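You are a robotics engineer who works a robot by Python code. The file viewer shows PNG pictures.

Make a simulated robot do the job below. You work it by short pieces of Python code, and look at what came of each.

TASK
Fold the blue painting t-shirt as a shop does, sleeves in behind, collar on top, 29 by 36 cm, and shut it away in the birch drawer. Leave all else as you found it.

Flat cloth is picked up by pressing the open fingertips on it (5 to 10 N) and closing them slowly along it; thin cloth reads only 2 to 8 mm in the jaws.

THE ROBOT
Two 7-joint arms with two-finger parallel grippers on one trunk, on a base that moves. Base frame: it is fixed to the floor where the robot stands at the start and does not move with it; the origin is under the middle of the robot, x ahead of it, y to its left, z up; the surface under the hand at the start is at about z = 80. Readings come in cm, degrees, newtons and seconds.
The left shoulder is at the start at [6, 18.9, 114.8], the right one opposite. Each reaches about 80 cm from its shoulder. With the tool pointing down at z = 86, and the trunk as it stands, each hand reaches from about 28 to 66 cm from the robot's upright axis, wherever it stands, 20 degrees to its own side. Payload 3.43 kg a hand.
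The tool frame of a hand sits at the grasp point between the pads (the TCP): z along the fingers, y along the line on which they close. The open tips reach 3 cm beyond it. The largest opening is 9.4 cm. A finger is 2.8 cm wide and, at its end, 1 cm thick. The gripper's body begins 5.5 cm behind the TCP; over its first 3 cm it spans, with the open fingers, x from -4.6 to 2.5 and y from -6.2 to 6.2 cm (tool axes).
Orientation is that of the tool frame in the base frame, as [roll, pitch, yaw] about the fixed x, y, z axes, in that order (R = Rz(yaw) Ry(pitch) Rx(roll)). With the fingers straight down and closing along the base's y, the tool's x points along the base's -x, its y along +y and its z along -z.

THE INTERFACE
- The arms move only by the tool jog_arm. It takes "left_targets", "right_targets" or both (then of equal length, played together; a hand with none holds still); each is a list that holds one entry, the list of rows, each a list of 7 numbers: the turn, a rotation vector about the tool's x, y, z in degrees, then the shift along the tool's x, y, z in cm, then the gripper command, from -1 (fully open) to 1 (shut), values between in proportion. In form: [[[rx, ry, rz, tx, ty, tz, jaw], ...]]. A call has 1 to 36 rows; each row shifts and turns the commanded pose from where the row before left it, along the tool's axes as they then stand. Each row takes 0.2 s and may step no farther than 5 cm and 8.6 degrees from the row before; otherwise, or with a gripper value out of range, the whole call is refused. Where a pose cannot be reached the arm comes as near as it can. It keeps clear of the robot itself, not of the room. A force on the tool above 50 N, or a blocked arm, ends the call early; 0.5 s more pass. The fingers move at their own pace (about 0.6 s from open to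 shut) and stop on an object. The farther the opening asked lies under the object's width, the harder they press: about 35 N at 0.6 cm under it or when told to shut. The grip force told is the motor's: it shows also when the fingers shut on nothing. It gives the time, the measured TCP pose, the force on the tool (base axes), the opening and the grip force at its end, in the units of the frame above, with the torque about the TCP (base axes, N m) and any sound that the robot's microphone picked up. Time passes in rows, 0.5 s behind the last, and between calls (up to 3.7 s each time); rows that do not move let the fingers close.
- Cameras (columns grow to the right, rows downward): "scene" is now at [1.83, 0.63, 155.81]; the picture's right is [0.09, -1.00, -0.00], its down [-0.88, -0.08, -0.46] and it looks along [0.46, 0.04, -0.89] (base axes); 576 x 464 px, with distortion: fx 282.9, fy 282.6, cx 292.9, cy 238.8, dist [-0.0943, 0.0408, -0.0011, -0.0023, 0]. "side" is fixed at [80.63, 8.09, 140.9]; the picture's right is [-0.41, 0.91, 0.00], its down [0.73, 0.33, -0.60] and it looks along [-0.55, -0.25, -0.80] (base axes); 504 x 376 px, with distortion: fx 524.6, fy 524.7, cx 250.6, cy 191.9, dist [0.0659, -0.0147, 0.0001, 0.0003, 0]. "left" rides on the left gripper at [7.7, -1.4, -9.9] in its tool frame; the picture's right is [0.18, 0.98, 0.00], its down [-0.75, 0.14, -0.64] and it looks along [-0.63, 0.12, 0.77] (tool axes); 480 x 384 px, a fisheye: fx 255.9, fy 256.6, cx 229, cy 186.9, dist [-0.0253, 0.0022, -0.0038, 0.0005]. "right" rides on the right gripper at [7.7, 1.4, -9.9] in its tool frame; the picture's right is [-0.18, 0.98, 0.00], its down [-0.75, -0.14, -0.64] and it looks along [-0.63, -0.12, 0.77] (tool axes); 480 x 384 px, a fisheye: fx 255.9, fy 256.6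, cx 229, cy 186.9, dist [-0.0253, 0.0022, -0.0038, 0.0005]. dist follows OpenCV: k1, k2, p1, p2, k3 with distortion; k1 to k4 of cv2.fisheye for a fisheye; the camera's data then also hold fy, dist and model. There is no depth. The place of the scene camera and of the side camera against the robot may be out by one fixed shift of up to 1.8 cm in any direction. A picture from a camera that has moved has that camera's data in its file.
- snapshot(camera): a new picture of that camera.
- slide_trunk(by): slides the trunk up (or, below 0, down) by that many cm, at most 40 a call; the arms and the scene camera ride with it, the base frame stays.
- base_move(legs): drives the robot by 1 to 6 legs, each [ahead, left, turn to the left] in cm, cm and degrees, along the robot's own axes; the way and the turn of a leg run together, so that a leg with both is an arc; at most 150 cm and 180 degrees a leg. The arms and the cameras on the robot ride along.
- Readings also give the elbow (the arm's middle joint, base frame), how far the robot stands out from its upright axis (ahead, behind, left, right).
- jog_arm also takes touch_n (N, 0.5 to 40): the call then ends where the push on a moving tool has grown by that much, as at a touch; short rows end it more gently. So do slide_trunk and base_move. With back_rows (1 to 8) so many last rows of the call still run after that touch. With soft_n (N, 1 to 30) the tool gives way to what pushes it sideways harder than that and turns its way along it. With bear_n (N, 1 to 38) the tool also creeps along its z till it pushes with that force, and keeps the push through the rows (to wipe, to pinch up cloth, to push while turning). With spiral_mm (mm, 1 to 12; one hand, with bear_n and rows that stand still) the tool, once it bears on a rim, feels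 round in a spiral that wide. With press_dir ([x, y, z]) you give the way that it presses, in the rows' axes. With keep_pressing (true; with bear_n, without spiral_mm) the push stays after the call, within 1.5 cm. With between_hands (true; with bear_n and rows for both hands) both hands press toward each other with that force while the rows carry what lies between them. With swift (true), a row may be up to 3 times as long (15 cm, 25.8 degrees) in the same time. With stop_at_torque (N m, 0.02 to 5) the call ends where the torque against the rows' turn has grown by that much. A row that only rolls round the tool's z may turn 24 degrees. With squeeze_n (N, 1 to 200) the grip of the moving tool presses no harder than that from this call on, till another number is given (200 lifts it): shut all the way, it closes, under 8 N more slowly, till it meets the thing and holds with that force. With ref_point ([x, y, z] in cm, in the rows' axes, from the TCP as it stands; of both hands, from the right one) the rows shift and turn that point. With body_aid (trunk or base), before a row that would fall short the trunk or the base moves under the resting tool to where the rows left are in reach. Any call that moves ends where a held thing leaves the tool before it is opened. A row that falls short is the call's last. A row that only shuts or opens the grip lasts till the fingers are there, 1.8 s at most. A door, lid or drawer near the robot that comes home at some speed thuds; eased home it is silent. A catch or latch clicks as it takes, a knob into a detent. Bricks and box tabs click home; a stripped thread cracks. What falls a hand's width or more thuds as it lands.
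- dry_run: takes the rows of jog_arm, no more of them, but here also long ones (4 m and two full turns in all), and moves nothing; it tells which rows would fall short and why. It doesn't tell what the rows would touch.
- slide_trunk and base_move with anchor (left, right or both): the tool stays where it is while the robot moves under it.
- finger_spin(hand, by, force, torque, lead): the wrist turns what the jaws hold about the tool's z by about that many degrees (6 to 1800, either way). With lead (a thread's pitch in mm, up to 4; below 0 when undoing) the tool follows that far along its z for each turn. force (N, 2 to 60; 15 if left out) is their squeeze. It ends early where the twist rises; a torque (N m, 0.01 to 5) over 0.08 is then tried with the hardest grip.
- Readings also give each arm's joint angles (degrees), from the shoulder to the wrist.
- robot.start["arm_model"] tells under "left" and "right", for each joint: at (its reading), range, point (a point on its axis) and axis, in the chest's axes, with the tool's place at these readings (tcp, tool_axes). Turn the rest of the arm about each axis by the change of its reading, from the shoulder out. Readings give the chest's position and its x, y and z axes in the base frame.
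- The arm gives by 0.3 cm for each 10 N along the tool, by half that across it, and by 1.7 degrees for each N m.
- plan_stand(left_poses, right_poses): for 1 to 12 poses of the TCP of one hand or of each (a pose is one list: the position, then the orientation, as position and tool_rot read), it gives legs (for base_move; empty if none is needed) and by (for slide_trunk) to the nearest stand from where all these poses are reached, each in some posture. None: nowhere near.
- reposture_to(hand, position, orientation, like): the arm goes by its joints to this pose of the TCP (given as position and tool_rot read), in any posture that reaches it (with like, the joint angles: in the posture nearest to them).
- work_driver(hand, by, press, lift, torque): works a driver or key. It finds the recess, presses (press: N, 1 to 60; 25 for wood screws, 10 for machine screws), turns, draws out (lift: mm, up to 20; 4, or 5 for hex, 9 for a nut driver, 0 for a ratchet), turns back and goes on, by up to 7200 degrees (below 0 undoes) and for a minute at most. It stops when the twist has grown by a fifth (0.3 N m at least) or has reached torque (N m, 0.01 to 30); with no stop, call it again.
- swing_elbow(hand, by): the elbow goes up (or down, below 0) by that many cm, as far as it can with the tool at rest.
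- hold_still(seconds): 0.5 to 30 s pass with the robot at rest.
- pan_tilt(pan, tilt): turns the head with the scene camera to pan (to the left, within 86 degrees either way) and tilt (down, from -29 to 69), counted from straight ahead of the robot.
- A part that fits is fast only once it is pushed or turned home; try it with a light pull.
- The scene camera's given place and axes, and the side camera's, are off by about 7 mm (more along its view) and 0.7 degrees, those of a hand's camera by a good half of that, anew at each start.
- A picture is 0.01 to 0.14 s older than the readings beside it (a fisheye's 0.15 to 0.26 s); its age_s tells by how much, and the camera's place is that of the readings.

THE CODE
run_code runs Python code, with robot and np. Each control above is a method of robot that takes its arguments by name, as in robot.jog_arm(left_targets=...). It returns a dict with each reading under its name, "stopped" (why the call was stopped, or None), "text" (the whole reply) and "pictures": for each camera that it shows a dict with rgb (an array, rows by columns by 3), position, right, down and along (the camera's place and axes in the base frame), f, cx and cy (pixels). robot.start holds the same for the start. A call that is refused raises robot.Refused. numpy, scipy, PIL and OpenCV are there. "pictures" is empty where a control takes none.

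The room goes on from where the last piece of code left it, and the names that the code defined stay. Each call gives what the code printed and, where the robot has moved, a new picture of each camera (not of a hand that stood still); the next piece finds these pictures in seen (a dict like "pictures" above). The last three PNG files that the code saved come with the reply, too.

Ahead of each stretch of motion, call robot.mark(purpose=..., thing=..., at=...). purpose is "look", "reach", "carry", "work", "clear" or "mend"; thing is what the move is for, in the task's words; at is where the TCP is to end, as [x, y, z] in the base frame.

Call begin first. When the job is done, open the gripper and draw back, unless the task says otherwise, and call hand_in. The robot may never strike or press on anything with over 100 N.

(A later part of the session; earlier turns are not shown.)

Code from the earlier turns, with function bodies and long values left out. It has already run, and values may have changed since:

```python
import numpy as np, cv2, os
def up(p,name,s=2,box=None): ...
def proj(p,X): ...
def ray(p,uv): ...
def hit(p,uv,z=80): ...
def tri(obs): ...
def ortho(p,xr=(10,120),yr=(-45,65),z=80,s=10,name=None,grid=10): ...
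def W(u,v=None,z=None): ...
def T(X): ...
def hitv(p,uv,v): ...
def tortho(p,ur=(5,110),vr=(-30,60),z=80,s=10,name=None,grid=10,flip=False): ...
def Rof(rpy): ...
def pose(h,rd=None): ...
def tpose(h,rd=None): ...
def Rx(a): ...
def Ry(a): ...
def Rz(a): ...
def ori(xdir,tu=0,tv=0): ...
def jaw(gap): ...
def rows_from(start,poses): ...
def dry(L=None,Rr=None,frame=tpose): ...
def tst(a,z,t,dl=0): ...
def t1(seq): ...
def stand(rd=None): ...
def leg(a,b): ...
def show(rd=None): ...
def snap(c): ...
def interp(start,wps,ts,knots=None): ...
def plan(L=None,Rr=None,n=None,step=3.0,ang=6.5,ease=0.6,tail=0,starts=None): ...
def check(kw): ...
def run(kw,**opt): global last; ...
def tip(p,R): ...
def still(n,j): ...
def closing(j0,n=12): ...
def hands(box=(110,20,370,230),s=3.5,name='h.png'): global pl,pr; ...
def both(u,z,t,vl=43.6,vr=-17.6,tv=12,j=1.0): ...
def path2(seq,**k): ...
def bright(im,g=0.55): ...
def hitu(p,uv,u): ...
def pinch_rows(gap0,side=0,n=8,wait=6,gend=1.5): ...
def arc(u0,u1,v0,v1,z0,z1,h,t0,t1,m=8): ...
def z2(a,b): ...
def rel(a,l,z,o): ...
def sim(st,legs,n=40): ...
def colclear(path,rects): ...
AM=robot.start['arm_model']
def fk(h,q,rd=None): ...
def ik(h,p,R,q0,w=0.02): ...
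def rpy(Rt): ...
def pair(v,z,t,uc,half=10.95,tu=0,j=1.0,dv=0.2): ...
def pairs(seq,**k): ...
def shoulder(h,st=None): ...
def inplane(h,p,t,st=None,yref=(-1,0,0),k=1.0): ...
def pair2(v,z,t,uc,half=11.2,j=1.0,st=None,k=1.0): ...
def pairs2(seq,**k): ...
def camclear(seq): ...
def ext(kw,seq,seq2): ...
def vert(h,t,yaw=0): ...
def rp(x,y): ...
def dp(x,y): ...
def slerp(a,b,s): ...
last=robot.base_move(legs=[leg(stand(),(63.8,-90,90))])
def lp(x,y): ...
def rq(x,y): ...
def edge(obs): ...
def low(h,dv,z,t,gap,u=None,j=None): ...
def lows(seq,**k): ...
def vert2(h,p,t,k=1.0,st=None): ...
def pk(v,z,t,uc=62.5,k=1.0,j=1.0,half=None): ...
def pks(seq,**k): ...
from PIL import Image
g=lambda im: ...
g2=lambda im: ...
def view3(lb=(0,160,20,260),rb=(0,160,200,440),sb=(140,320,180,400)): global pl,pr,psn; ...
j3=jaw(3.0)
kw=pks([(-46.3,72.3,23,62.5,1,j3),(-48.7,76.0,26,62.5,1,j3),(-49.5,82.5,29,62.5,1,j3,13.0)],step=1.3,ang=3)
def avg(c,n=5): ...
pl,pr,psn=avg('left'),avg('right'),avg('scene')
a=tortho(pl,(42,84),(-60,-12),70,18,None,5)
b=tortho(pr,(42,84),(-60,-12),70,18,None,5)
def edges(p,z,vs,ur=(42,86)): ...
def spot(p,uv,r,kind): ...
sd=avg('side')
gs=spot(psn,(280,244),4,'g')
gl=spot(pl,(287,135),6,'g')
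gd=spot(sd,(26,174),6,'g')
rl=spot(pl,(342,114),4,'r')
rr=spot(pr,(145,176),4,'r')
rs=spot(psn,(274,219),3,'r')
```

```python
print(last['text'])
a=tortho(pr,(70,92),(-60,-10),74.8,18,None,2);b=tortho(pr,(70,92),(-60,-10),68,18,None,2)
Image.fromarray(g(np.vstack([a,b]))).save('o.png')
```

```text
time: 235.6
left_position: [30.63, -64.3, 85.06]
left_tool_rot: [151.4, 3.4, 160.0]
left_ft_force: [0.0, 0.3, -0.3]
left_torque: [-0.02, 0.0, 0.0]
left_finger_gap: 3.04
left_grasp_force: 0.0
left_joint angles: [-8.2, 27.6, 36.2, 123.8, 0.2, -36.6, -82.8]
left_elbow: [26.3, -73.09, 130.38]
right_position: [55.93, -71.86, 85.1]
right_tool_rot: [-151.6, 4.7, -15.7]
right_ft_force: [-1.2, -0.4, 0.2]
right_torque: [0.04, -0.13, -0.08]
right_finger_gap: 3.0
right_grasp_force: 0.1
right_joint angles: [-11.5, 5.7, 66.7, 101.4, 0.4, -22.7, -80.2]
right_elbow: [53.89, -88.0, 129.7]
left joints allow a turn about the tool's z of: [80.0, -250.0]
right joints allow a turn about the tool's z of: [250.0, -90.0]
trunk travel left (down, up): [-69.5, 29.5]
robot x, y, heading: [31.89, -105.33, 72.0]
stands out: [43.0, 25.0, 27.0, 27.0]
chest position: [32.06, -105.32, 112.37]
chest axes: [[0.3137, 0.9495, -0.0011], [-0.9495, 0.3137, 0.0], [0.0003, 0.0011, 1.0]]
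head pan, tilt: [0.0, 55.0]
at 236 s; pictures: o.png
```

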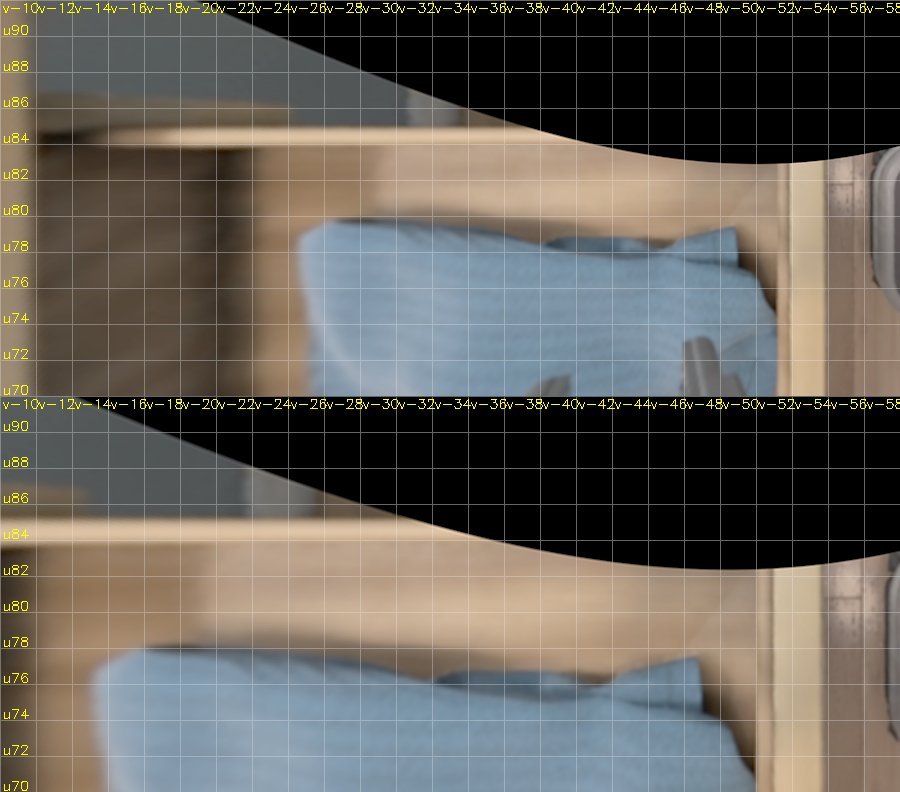

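```python
qL=np.array(last['left_joint angles']);qR=np.array(last['right_joint angles'])
print(AM['right']['range'])
def body_pts(p,R,gap):
    # p = fingertip centre; corners of fingers and body
    tcp=tip(p,R);P=[]
    for x in(-4.6,2.5):
        for y in(-6.2,6.2):
            for z in(-5.5,-8.5):P.append(tcp+R@np.array([x,y,z]))
    F=[tcp+R@np.array([x,y,z]) for x in(-1.4,1.4) for y,z in((gap/2+1,3),(-gap/2-1,3),(gap/2+2.2,-5.5),(-gap/2-2.2,-5.5))]
    return np.array(P),np.array(F),tcp+R@np.array([7.7,0,-9.9])
for t in (25,32,38,44):
  for k in (1,0):
    for h,p,q in(('left',(45,-27,70),qL),('right',(81,-24.5,70.8),qR)):
        R=vert2(h,p,t,k);s,e=ik(h,tip(p,R),R,q)
        B,F,C=body_pts(np.array(p,float),R,3)
        lo=B[np.argmin(B[:,2])];Bo=B[B[:,2]<75.5]
        print(t,k,h,s.round(0),round(e,2),'low',lo.round(1),'umax low',Bo[:,0].max().round(1) if len(Bo) else None,'vmax',B[:,1].max().round(1),'cam',C.round(1),'Fz',F[:,2].min().round(1))
```

```text
[[-129.0, 129.0], [-18.0, 155.0], [-26.0, 95.0], [2.0, 147.0], [-164.0, 164.0], [-115.0, 55.0], [-172.0, 172.0]]
25 1 left [ -0.  76.  11.  65.   1.   3. -90.] 0.0 low [ 42.5 -36.2  75.1] umax low 49.6 vmax -25.0 cam [ 37.3 -32.4  81.7] Fz 68.9
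25 1 right [ -1.  73.  25.  45.  -0.  12. -89.] 0.0 low [ 83.6 -33.7  75.9] umax low None vmax -22.5 cam [ 88.8 -29.9  82.4] Fz 69.7
25 0 left [ -0.  76.  11.  65.  -3.   3. -86.] 0.0 low [ 49.6 -36.2  75.1] umax low 49.6 vmax -25.0 cam [ 37.3 -32.5  81.7] Fz 68.9
25 0 right [ -2.  73.  25.  45.  -3.  12. -85.] 0.0 low [ 76.4 -33.7  75.9] umax low None vmax -22.5 cam [ 88.7 -30.   82.5] Fz 69.7
32 1 left [ -0.  74.  14.  69.  -0. -10. -89.] 0.0 low [ 42.5 -36.8  73.9] umax low 49.6 vmax -26.2 cam [ 37.3 -33.8  80.9] Fz 68.7
32 1 right [ -1.  69.  32.  47.  -4.   0. -84.] 0.0 low [ 83.6 -34.2  74.7] umax low 83.6 vmax -23.7 cam [ 88.9 -31.3  81.7] Fz 69.5
32 0 left [ -0.  74.  14.  69.   1. -10. -91.] 0.0 low [ 49.6 -36.8  73.9] umax low 49.6 vmax -26.2 cam [ 37.3 -33.8  80.9] Fz 68.7
32 0 right [  -2.   74.   19.   59.   16.   -3. -105.] 0.01 low [ 76.4 -34.3  74.7] umax low 83.5 vmax -23.7 cam [ 88.7 -31.3  81.7] Fz 69.5
38 1 left [ -0.  74.  17.  72.  -0. -20. -90.] 0.0 low [ 42.5 -37.1  72.9] umax low 49.6 vmax -27.3 cam [ 37.2 -34.9  80.1] Fz 68.5
38 1 right [ -1.  67.  35.  50.   0. -10. -89.] 0.0 low [ 83.6 -34.6  73.7] umax low 83.6 vmax -24.8 cam [ 88.9 -32.4  80.9] Fz 69.2
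38 0 left [ -0.  74.  17.  72.   1. -20. -90.] 0.0 low [ 49.6 -37.1  72.9] umax low 49.6 vmax -27.3 cam [ 37.3 -34.9  80.2] Fz 68.5
38 0 right [ -2.  68.  34.  51.   6. -11. -95.] 0.0 low [ 76.4 -34.6  73.7] umax low 83.5 vmax -24.8 cam [ 88.7 -32.4  81. ] Fz 69.3
44 1 left [ -0.  74.  19.  73.  -0. -30. -90.] 0.0 low [ 42.5 -37.4  71.8] umax low 49.6 vmax -28.4 cam [ 37.2 -35.9  79.3] Fz 68.3
44 1 right [ -1.  67.  38.  50.   0. -20. -89.] 0.0 low [ 83.6 -34.8  72.6] umax low 83.7 vmax -25.9 cam [ 88.9 -33.4  80. ] Fz 69.0
44 0 left [ -0.  74.  19.  73.   1. -30. -90.] 0.0 low [ 49.6 -37.4  71.8] umax low 49.6 vmax -28.4 cam [ 37.3 -36.   79.3] Fz 68.3
44 0 right [ -2.  67.  38.  51.   4. -20. -92.] 0.0 low [ 76.4 -34.9  72.6] umax low 83.5 vmax -25.9 cam [ 88.7 -33.5  80.1] Fz 69.1
at 236 s; pictures: none, as the robot has not moved
```

```python
def fp(h,p,t,j,lean=0):
    R=vert2(h,p,t,1.0)
    if lean: R=Ry(-lean)@R
    return (tip(p,R),R,j)
Lw=[fp('left',(45.2,-34,79),35,j3),fp('left',(44.3,-27.5,74.5),38,j3),fp('left',(44.3,-26.5,70.3),38,j3)]
Rw=[fp('right',(79.3,-31.5,80),38,j3,1),fp('right',(80.7,-23.8,75.5),42,j3,3),fp('right',(80.7,-22.8,70.6),42,j3,3)]
for h,w,q in(('left',Lw,qL),('right',Rw,qR)):
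    for p,R,j in w:
        q,e=ik(h,p,R,q);B,F,C=body_pts(p+3*R[:,2],R,3);Bo=B[B[:,2]<75.5]
        print(h,R[:,2].round(2),q.round(0),'low',B[:,2].min().round(1),'umax',Bo[:,0].max().round(1) if len(Bo) else None,'vmax',B[:,1].max().round(1),'F',F[:,2].min().round(1),F[:,0].max().round(1))
kw=plan(Lw,Rw,step=2.4)
if check(kw):
    robot.mark(purpose='reach',thing='blue painting t-shirt',at=list(map(float,W(*Lw[-1][0]))))
    run(kw);view3(lb=(30,230,20,360),rb=(30,230,100,440),sb=(170,340,180,400))
```

```text
left [ 0.01  0.57 -0.82] [ -1.  48.  25.  95.  -0. -24. -89.] low 82.4 umax None vmax -33.8 F 77.6 46.6
left [-0.    0.62 -0.79] [  0.  64.  20.  78.  -0. -20. -90.] low 77.4 umax None vmax -27.8 F 73.0 45.7
left [-0.    0.62 -0.79] [  0.  73.  18.  70.  -0. -19. -90.] low 73.2 umax 48.9 vmax -26.8 F 68.8 45.7
right [-0.02  0.61 -0.79] [ -4.  35.  52.  71.   4. -17. -91.] low 82.9 umax None vmax -31.8 F 78.4 80.9
right [ 0.02  0.67 -0.74] [  -3.   58.   39.   54.   12.  -14. -102.] low 77.5 umax None vmax -24.8 F 73.8 82.2
right [ 0.02  0.67 -0.74] [  -3.   71.   34.   46.   13.  -13. -103.] low 72.6 umax 83.2 vmax -23.8 F 68.9 82.2
left_targets 16 max ang 1.1 step 2.5
right_targets 16 max ang 1.6 step 2.8
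every row is in reach
t 239.3 stopped: None stand [ 63.51 -89.89  90.4 ] chest z 112.4 out [69.0, 25.0, 29.0, 27.0]
left p [ 44.39 -28.29  72.84] z [-0.01  0.62 -0.79] x [-1.    0.    0.01] F [-0.03  0.09  0.3 ] gap 3.04 grip 0.1 q [0.2, 71.5, 20.6, 68.8, 0.4, -19.1, -91.0]
right p [ 80.65 -24.81  73.3 ] z [ 0.01  0.67 -0.74] x [1.   0.02 0.03] F [ 0.63 -5.06 11.8 ] gap 2.94 grip 0.0 q [-2.6, 68.2, 38.8, 43.5, 11.6, -13.0, -101.2]
  >> left joints allow a turn about the tool's z of: [80.0, -260.0]
  >> right joints allow a turn about the tool's z of: [360.0, -70.0]
at 239 s; pictures: scene, right, left, side, s.png
```

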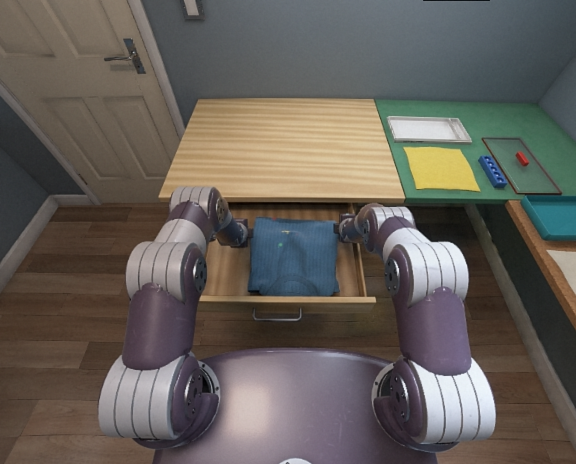

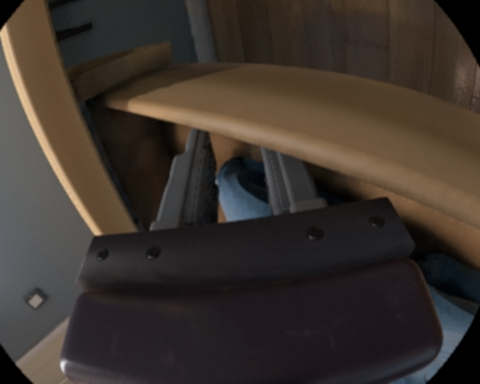

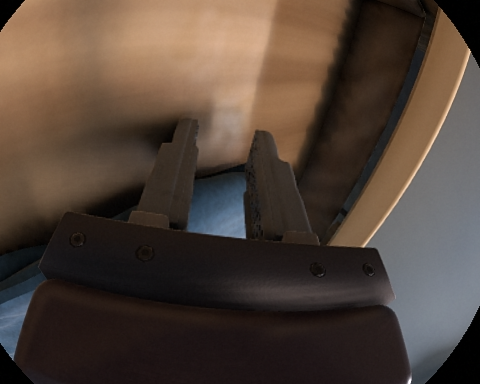

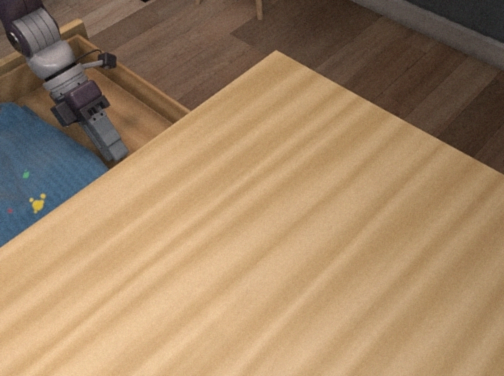

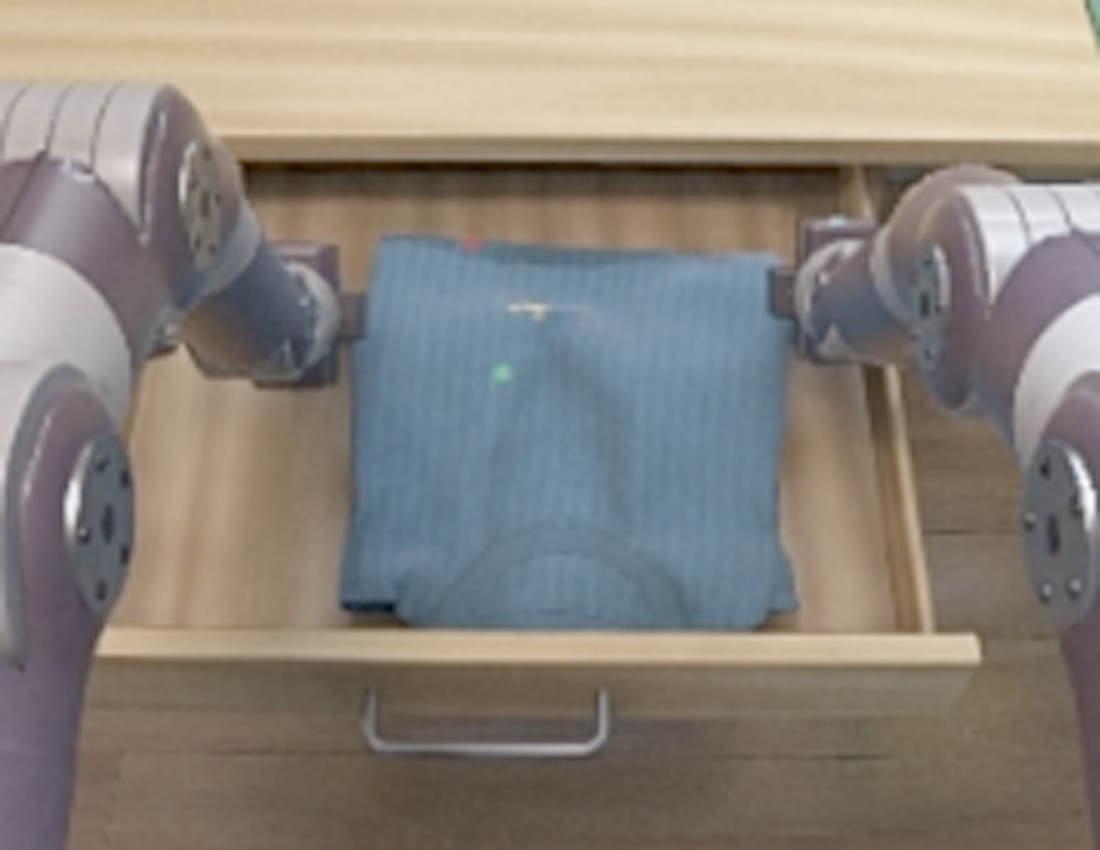

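```python
F=T(last['right_ft_force'])-np.array([-1,-1,.3]);M=T(last['right_torque'])-T([0.04,-0.13,-0.08])
print(F,M, 'line of action passes (cm from TCP)',100*np.cross(F,M)/(F@F))
p,R=tpose('right');B,Fi,C=body_pts(p+3*R[:,2],R,3);print((B-p).round(1));print((Fi-p).round(1))
pl,pr,psn=avg('left',3),avg('right',3),avg('scene',3)
Image.fromarray(g(cv2.resize(pr['rgb'][40:300,60:460],None,fx=3.5,fy=3.5,interpolation=cv2.INTER_CUBIC))).save('h.png')
im=tortho(psn,(38,88),(-60,-8),70.5,16,None,5);Image.fromarray(g(im)).save('o.png')
```

```text
[ 1.63 -4.06 11.5 ] [-0.2   0.1   0.02] line of action passes (cm from TCP) [-0.82 -1.56 -0.43]
[[ -4.9   0.8   8.1]
 [ -4.9  -1.2  10.3]
 [ -4.5  -8.4  -0.3]
 [ -4.5 -10.4   2. ]
 [  2.2   0.9   8.3]
 [  2.2  -1.1  10.5]
 [  2.6  -8.2  -0. ]
 [  2.6 -10.3   2.2]]
[[-1.3  0.1 -3.9]
 [-1.4  3.8 -0.6]
 [-1.4 -6.5  1.5]
 [-1.6 -1.   6.5]
 [ 1.5  0.2 -3.9]
 [ 1.4  3.9 -0.5]
 [ 1.4 -6.4  1.6]
 [ 1.2 -0.9  6.6]]
at 239 s; pictures: h.png, o.png
```

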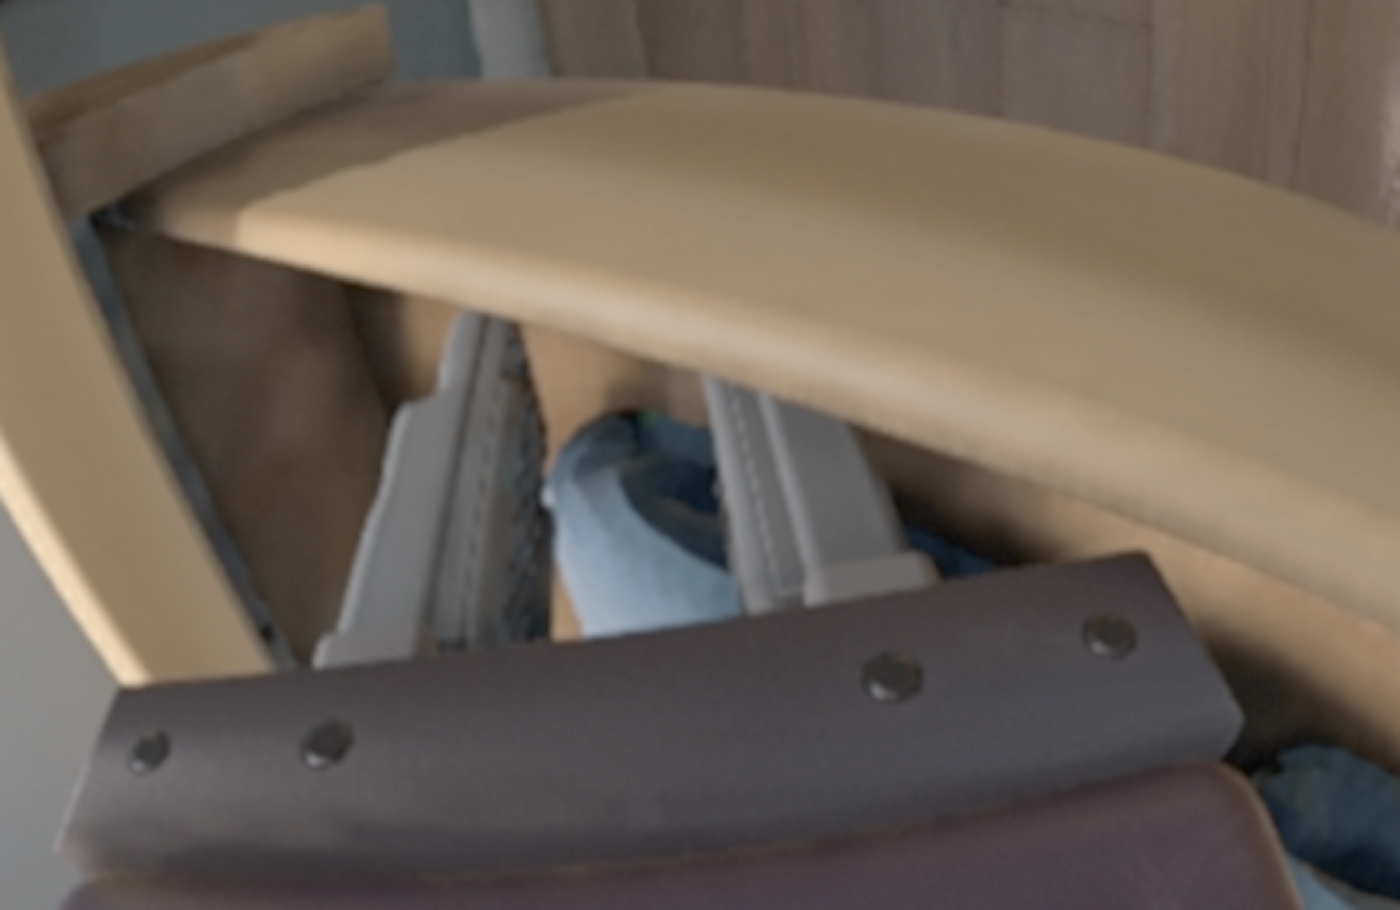

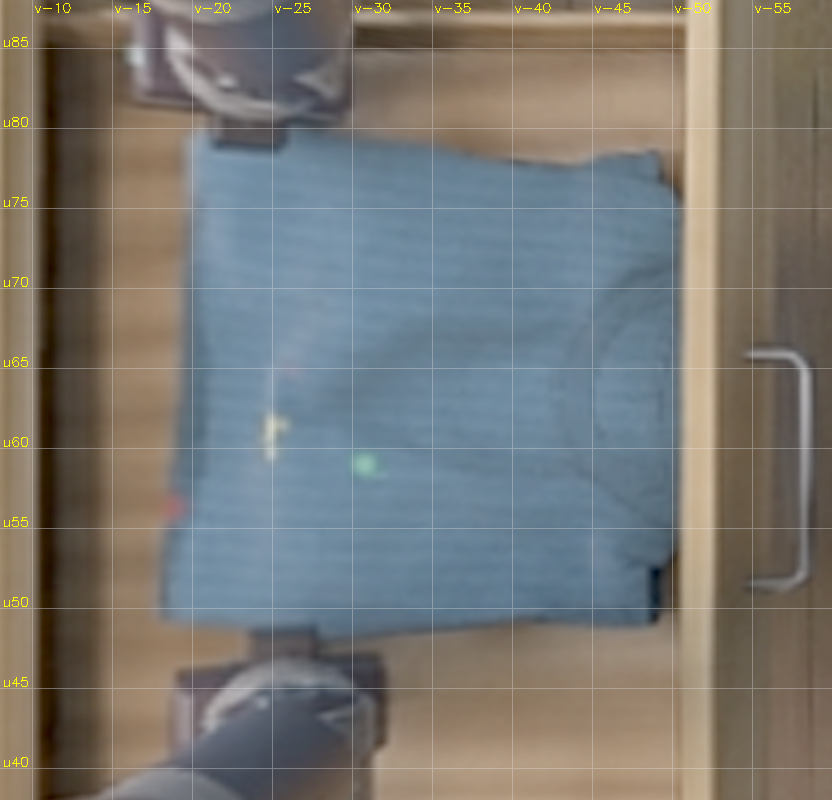

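```python
st={'left':Lw[-1],'right':Rw[-1]}
L2=[fp('left',(44.8,-26.5,70.7),38,j3),fp('left',(47.0,-26.5,70.7),38,j3)]
R2=[fp('right',(80.4,-23.0,71.6),42,j3,3),fp('right',(78.0,-23.0,71.6),42,j3,3)]
k1=plan(L2,R2,n=7,starts=st,tail=1)
L3=[fp('left',(45.2,-26.8,71.5),38,j3),fp('left',(44.8,-29,75),38,j3),fp('left',(44.8,-36,80),34,j3)]
R3=[fp('right',(80.0,-23.4,72.5),42,j3,3),fp('right',(80.4,-26,76),42,j3,2),fp('right',(80.8,-34,81),40,j3,0)]
k2=plan(L3,R3,step=1.8,starts={'left':L2[-1],'right':R2[-1]})
if check(k1):
    robot.mark(purpose='work',thing='blue painting t-shirt',at=list(map(float,W(*L2[-1][0]))))
    run(k1)
    pin=last['pictures']['scene']
    if not last['stopped'] and check(k2):
        robot.mark(purpose='clear',thing='blue painting t-shirt',at=list(map(float,W(*L3[-1][0]))))
        run(k2)
    pl,pr,psn=avg('left',3),avg('right',3),avg('scene',3)
    Image.fromarray(g(np.hstack([tortho(pin,(38,88),(-58,-10),71.5,16,None,5),tortho(psn,(38,88),(-58,-10),71.5,16,None,5)]))).save('o.png')
    Image.fromarray(g(np.hstack([cv2.resize(pl['rgb'][30:260,20:380],None,fx=2.5,fy=2.5,interpolation=cv2.INTER_CUBIC),cv2.resize(pr['rgb'][30:260,90:450],None,fx=2.5,fy=2.5,interpolation=cv2.INTER_CUBIC)]))).save('h.png')
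    print(edges(psn,71.5,[-21,-23,-26,-29,-32,-35,-38,-41,-44,-47]))
```

```text
left_targets 8 max ang 0.4 step 0.6
right_targets 8 max ang 0.4 step 0.6
every row is in reach
t 241.1 stopped: None stand [ 63.51 -89.88  90.4 ] chest z 112.38 out [69.0, 25.0, 27.0, 26.0]
left p [ 46.94 -28.27  73.16] z [ 0.03  0.62 -0.78] x [-1.    0.02 -0.02] F [-0.28  0.22  0.3 ] gap 3.04 grip 0.0 q [-2.3, 70.4, 21.1, 69.6, -0.2, -19.7, -88.3]
right p [ 77.98 -25.    73.87] z [-0.01  0.67 -0.74] x [1.   0.03 0.02] F [-0.73 -0.66  0.9 ] gap 3.0 grip 0.0 q [-5.4, 66.5, 38.8, 45.4, 14.3, -13.1, -101.9]
  >> left joints allow a turn about the tool's z of: [80.0, -260.0]
  >> right joints allow a turn about the tool's z of: [360.0, -70.0]
Traceback (most recent call last):
  File "code89", line 11, in <module>
    pin=last['pictures']['scene']
        ~~~~~~~~~~~~~~~~^^^^^^^^^
KeyError: 'scene'
at 241 s; pictures: scene, right, left, side
```

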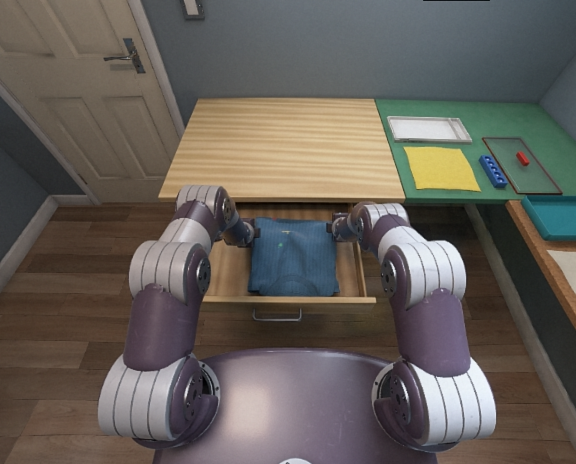

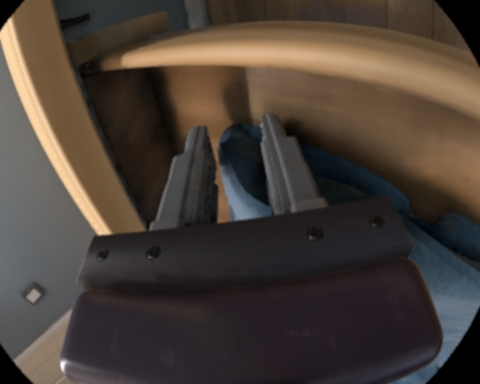

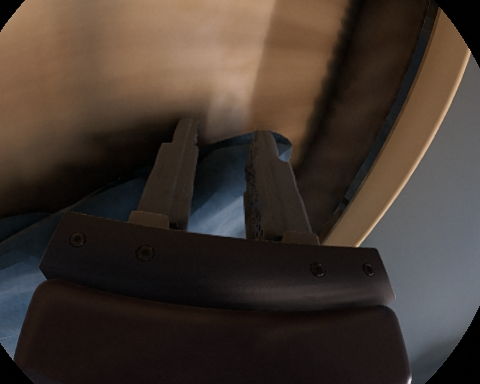

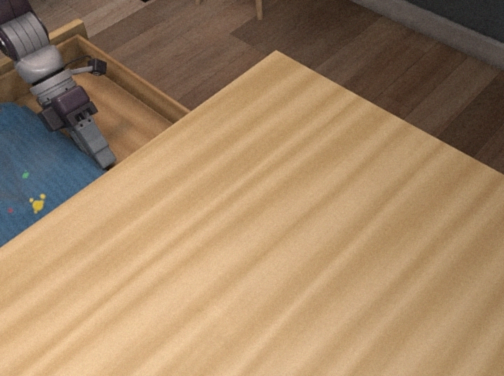

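```python
p0=psn
pl,pr,pin=avg('left',3),avg('right',3),avg('scene',4)
Image.fromarray(g(np.hstack([tortho(p0,(40,86),(-56,-12),71.5,18,None,5),tortho(pin,(40,86),(-56,-12),71.5,18,None,5)]))).save('o.png')
Image.fromarray(g2(np.hstack([cv2.resize(pl['rgb'][90:260,90:330],None,fx=3.6,fy=3.6,interpolation=cv2.INTER_CUBIC),cv2.resize(pr['rgb'][90:260,170:410],None,fx=3.6,fy=3.6,interpolation=cv2.INTER_CUBIC)]))).save('h.png')
for p in(p0,pin): print([tuple(map(float,x)) for x in edges(p,71.5,[-21.5,-23,-26,-29,-32,-35,-38,-41,-44,-47,-49])])
```

```text
[(-21.5, 42.0, 79.4, 37.3), (-23.0, 42.0, 79.0, 36.9), (-26.0, 42.0, 86.0, 44.0), (-29.0, 42.4, 79.4, 37.0), (-32.0, 48.4, 79.0, 30.6), (-35.0, 48.7, 78.8, 30.1), (-38.0, 49.0, 78.2, 29.2), (-41.0, 49.4, 77.8, 28.4), (-44.0, 49.2, 77.5, 28.4), (-47.0, 49.0, 78.2, 29.2), (-49.0, 49.2, 78.3, 29.2)]
[(-21.5, 42.4, 76.3, 34.0), (-23.0, 42.0, 76.2, 34.1), (-26.0, 42.2, 85.1, 42.8), (-29.0, 44.0, 78.4, 34.4), (-32.0, 48.8, 78.6, 29.8), (-35.0, 49.0, 78.5, 29.5), (-38.0, 49.2, 78.0, 28.8), (-41.0, 49.4, 77.6, 28.2), (-44.0, 49.2, 77.5, 28.3), (-47.0, 49.0, 78.2, 29.2), (-49.0, 49.2, 78.3, 29.1)]
at 241 s; pictures: o.png, h.png
```

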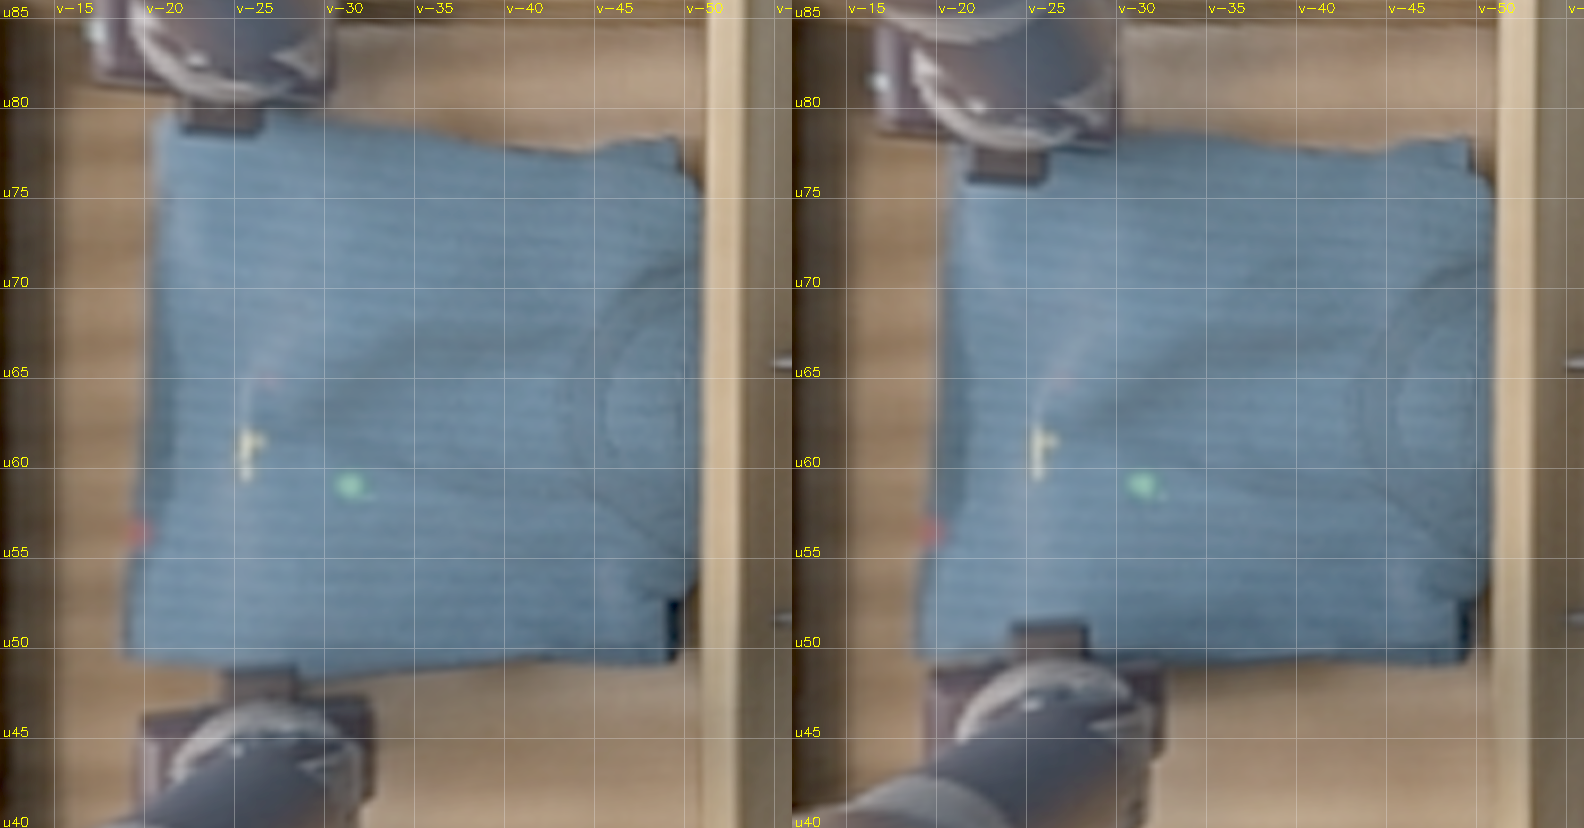

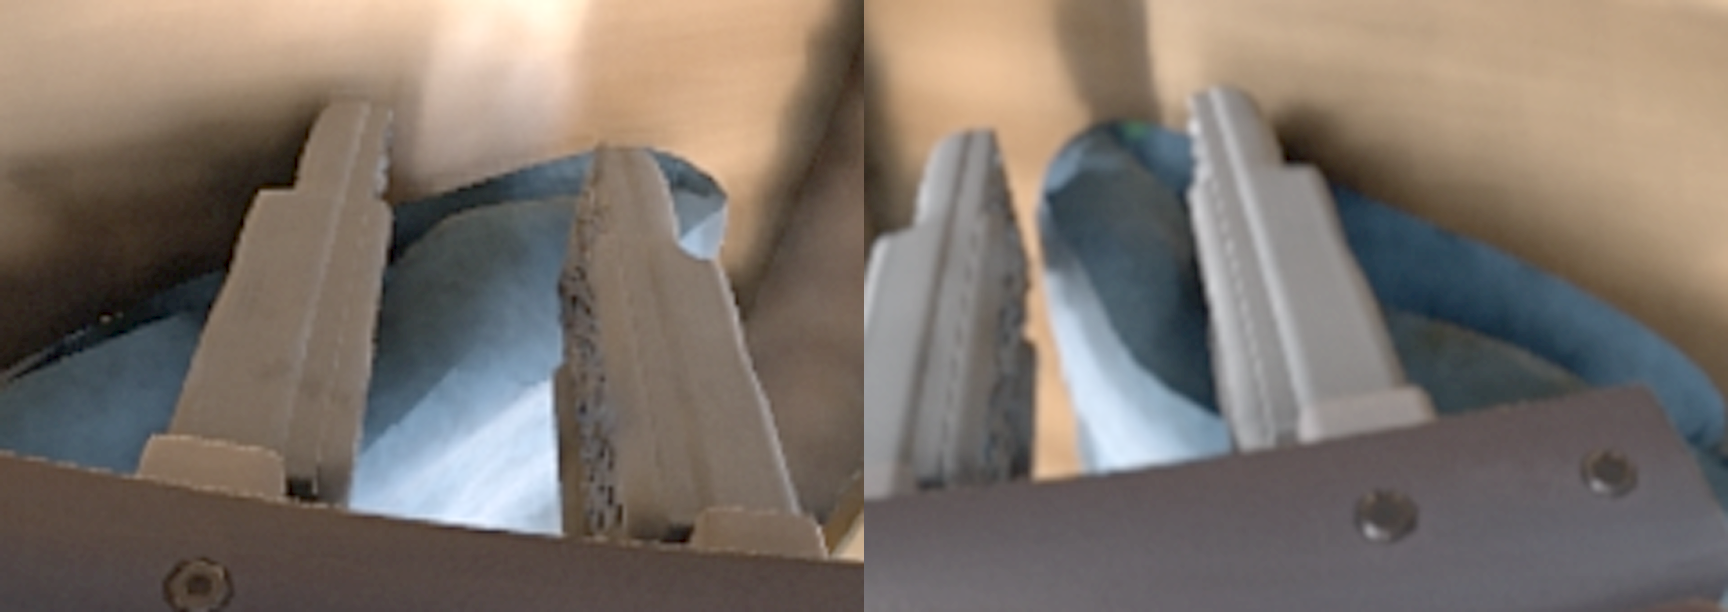

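```python
if check(k2):
    robot.mark(purpose='clear',thing='blue painting t-shirt',at=list(map(float,W(*L3[-1][0]))))
    run(k2)
    pl,pr,psn=avg('left',3),avg('right',3),avg('scene',4)
    Image.fromarray(g(tortho(psn,(38,88),(-58,-10),71.5,18,None,5))).save('o.png')
    Image.fromarray(g(np.hstack([cv2.resize(pl['rgb'][30:260,20:380],None,fx=2.5,fy=2.5,interpolation=cv2.INTER_CUBIC),cv2.resize(pr['rgb'][30:260,90:450],None,fx=2.5,fy=2.5,interpolation=cv2.INTER_CUBIC)]))).save('h.png')
    Image.fromarray(g(np.hstack([tortho(pl,(42,84),(-60,-12),71,18,None,5),tortho(pr,(42,84),(-60,-12),71,18,None,5)]))).save('o2.png')
    print([tuple(map(float,x)) for x in edges(psn,71.5,[-21.5,-23,-26,-29,-32,-35,-38,-41,-44,-47,-49])])
```

```text
left_targets 11 max ang 0.8 step 1.8
right_targets 11 max ang 0.6 step 2.0
every row is in reach
t 243.8 stopped: None stand [ 63.51 -89.88  90.4 ] chest z 112.36 out [58.0, 25.0, 29.0, 28.0]
left p [ 44.88 -37.64  82.54] z [ 0.    0.56 -0.83] x [-1.  0.  0.] F [-0.16  0.47  0.1 ] gap 3.04 grip 0.1 q [-0.2, 40.3, 33.3, 96.2, -0.2, -24.1, -90.0]
right p [ 80.88 -35.93  83.35] z [-0.02  0.64 -0.77] x [ 1.    0.01 -0.02] F [-0.51 -0.7   0.8 ] gap 3.0 grip 0.1 q [-1.9, 25.9, 62.0, 73.9, 0.1, -22.0, -88.7]
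  >> left joints allow a turn about the tool's z of: [80.0, -260.0]
  >> right joints allow a turn about the tool's z of: [260.0, -80.0]
[(-21.5, 42.9, 85.6, 42.6), (-23.0, 42.8, 85.4, 42.6), (-26.0, 42.0, 79.2, 37.2), (-29.0, 42.0, 79.0, 36.9), (-32.0, 42.0, 86.0, 44.0), (-35.0, 49.0, 78.6, 29.6), (-38.0, 49.0, 78.0, 29.0), (-41.0, 49.4, 77.6, 28.2), (-44.0, 49.2, 77.4, 28.2), (-47.0, 49.0, 78.2, 29.2), (-49.0, 49.2, 78.2, 29.0)]
at 244 s; pictures: scene, right, left, side, o.png, h.png, o2.png
```

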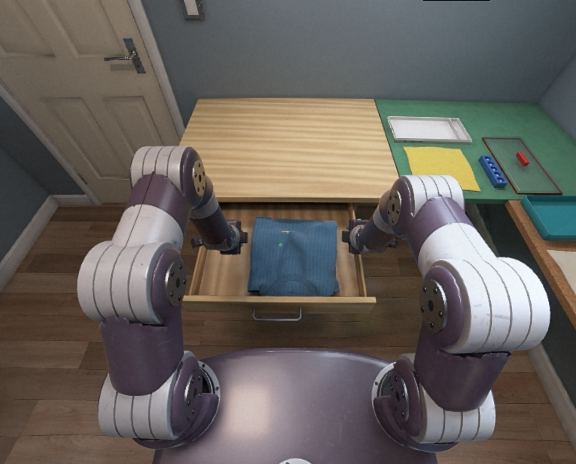

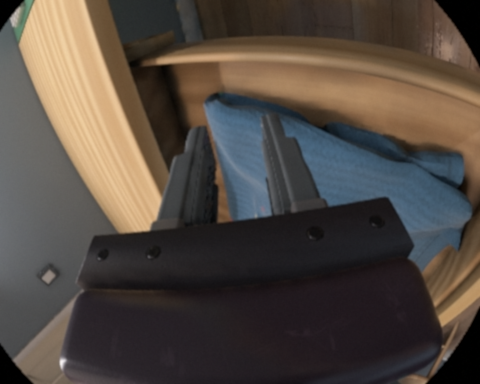

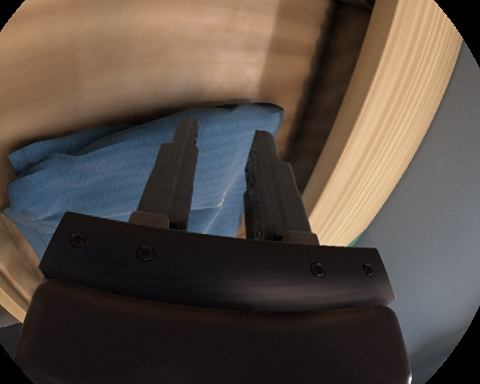

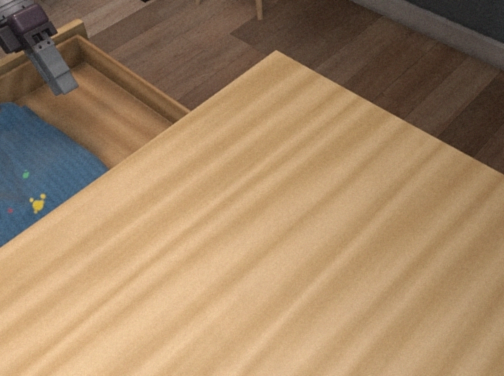

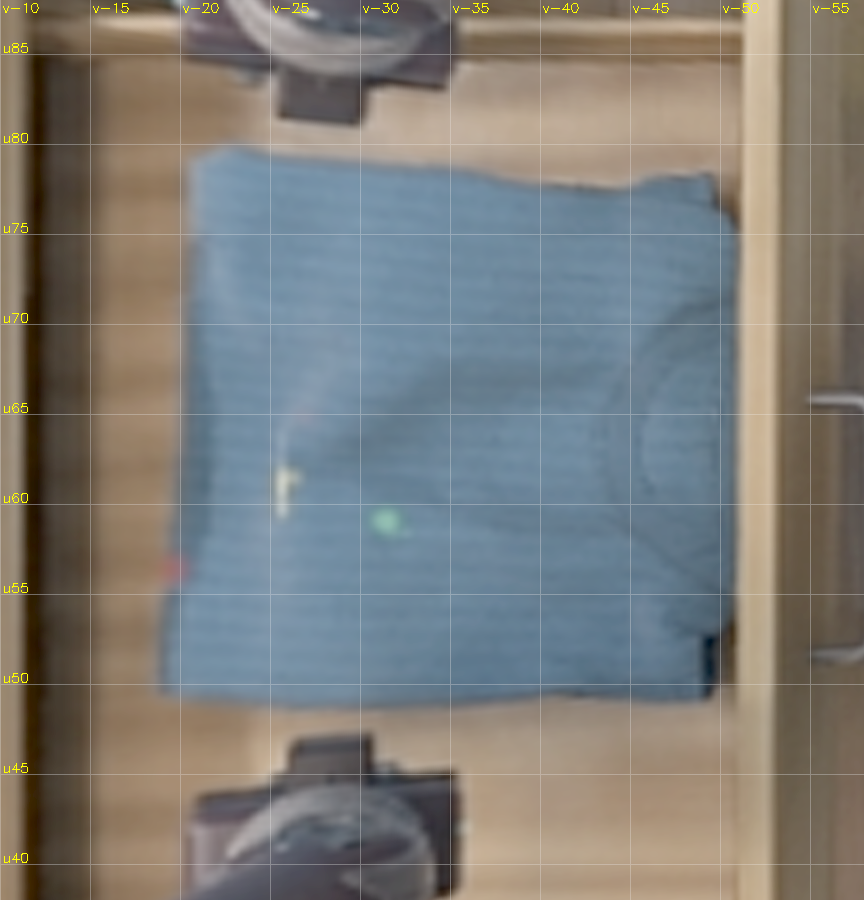

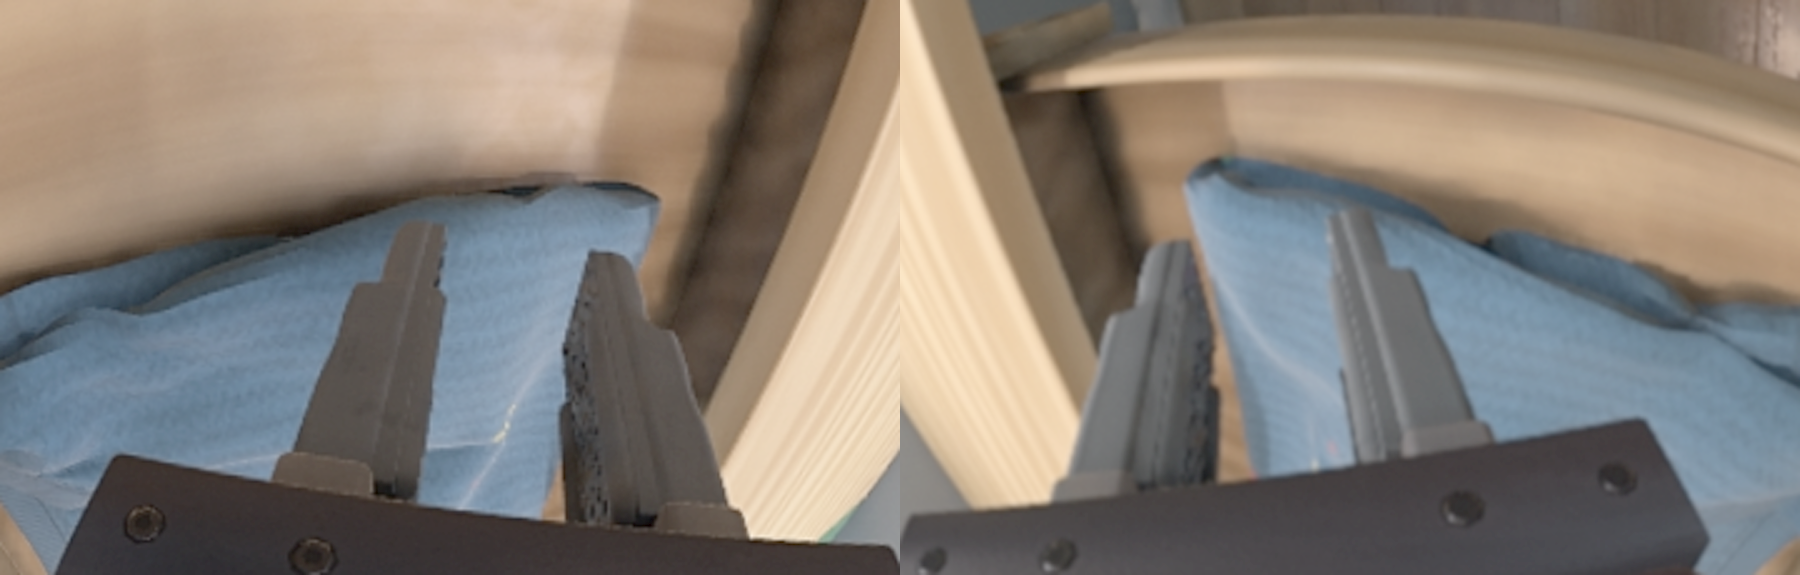

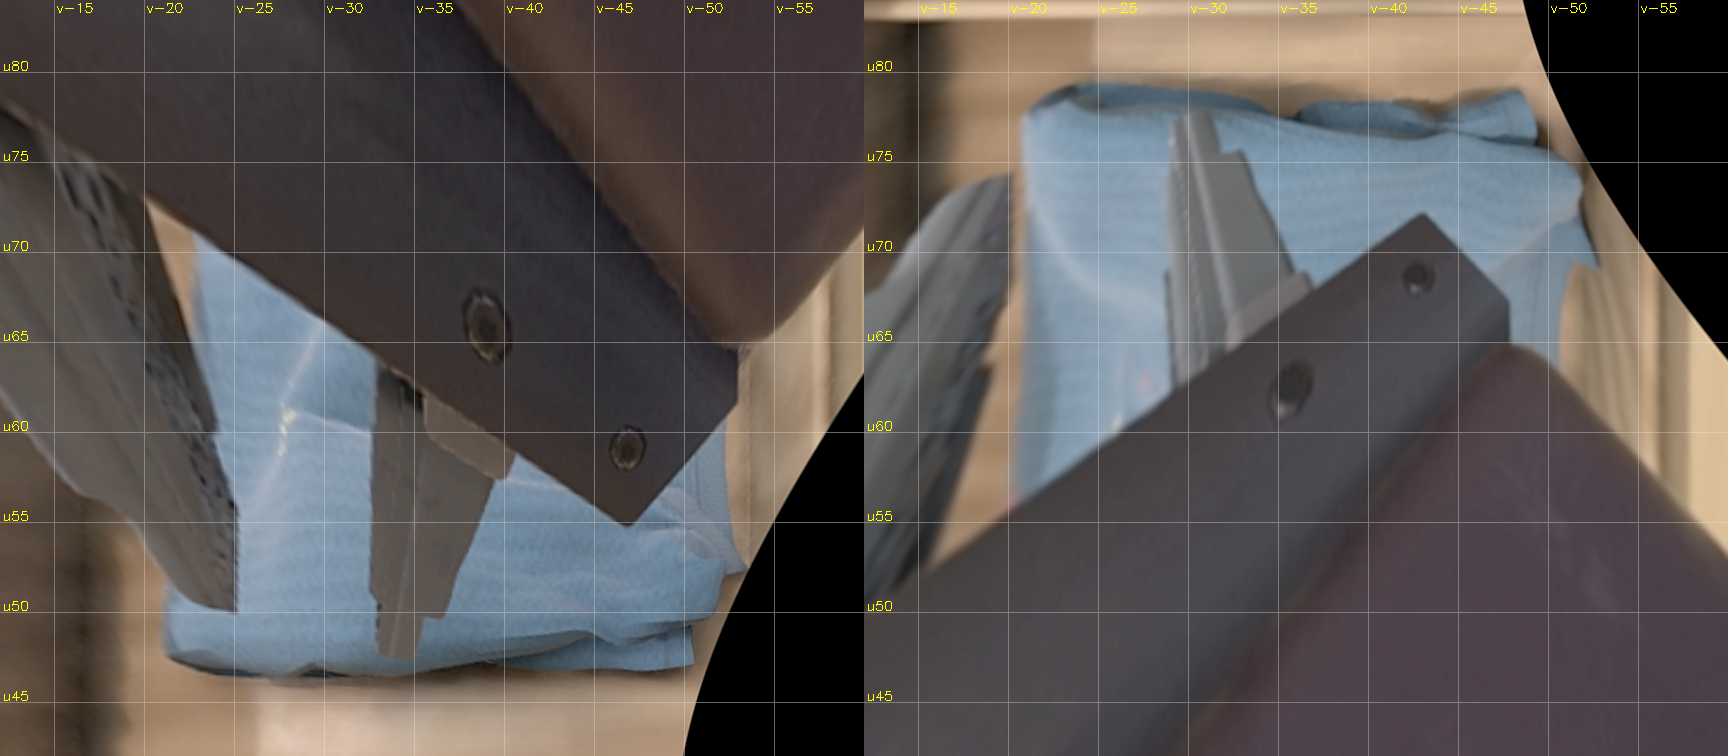

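```python
Image.fromarray(g2(np.hstack([cv2.resize(pl['rgb'][120:300,0:140],None,fx=6,fy=6,interpolation=cv2.INTER_CUBIC),cv2.resize(pr['rgb'][120:300,340:480],None,fx=6,fy=6,interpolation=cv2.INTER_CUBIC)]))).save('h.png')
Image.fromarray(g2(np.hstack([cv2.resize(pl['rgb'][80:250,170:310],None,fx=6,fy=6,interpolation=cv2.INTER_CUBIC),cv2.resize(pr['rgb'][70:240,180:320],None,fx=6,fy=6,interpolation=cv2.INTER_CUBIC)]))).save('h0.png')
sd=avg('side')
Image.fromarray(g2(cv2.resize(sd['rgb'][20:230,0:150],None,fx=5,fy=5,interpolation=cv2.INTER_CUBIC))).save('sd.png')
print(T(pl['position']),T(pr['position']))
```

```text
[ 37.09 -44.46  89.91] [ 88.79 -43.36  89.89]
at 244 s; pictures: h.png, h0.png, sd.png
```

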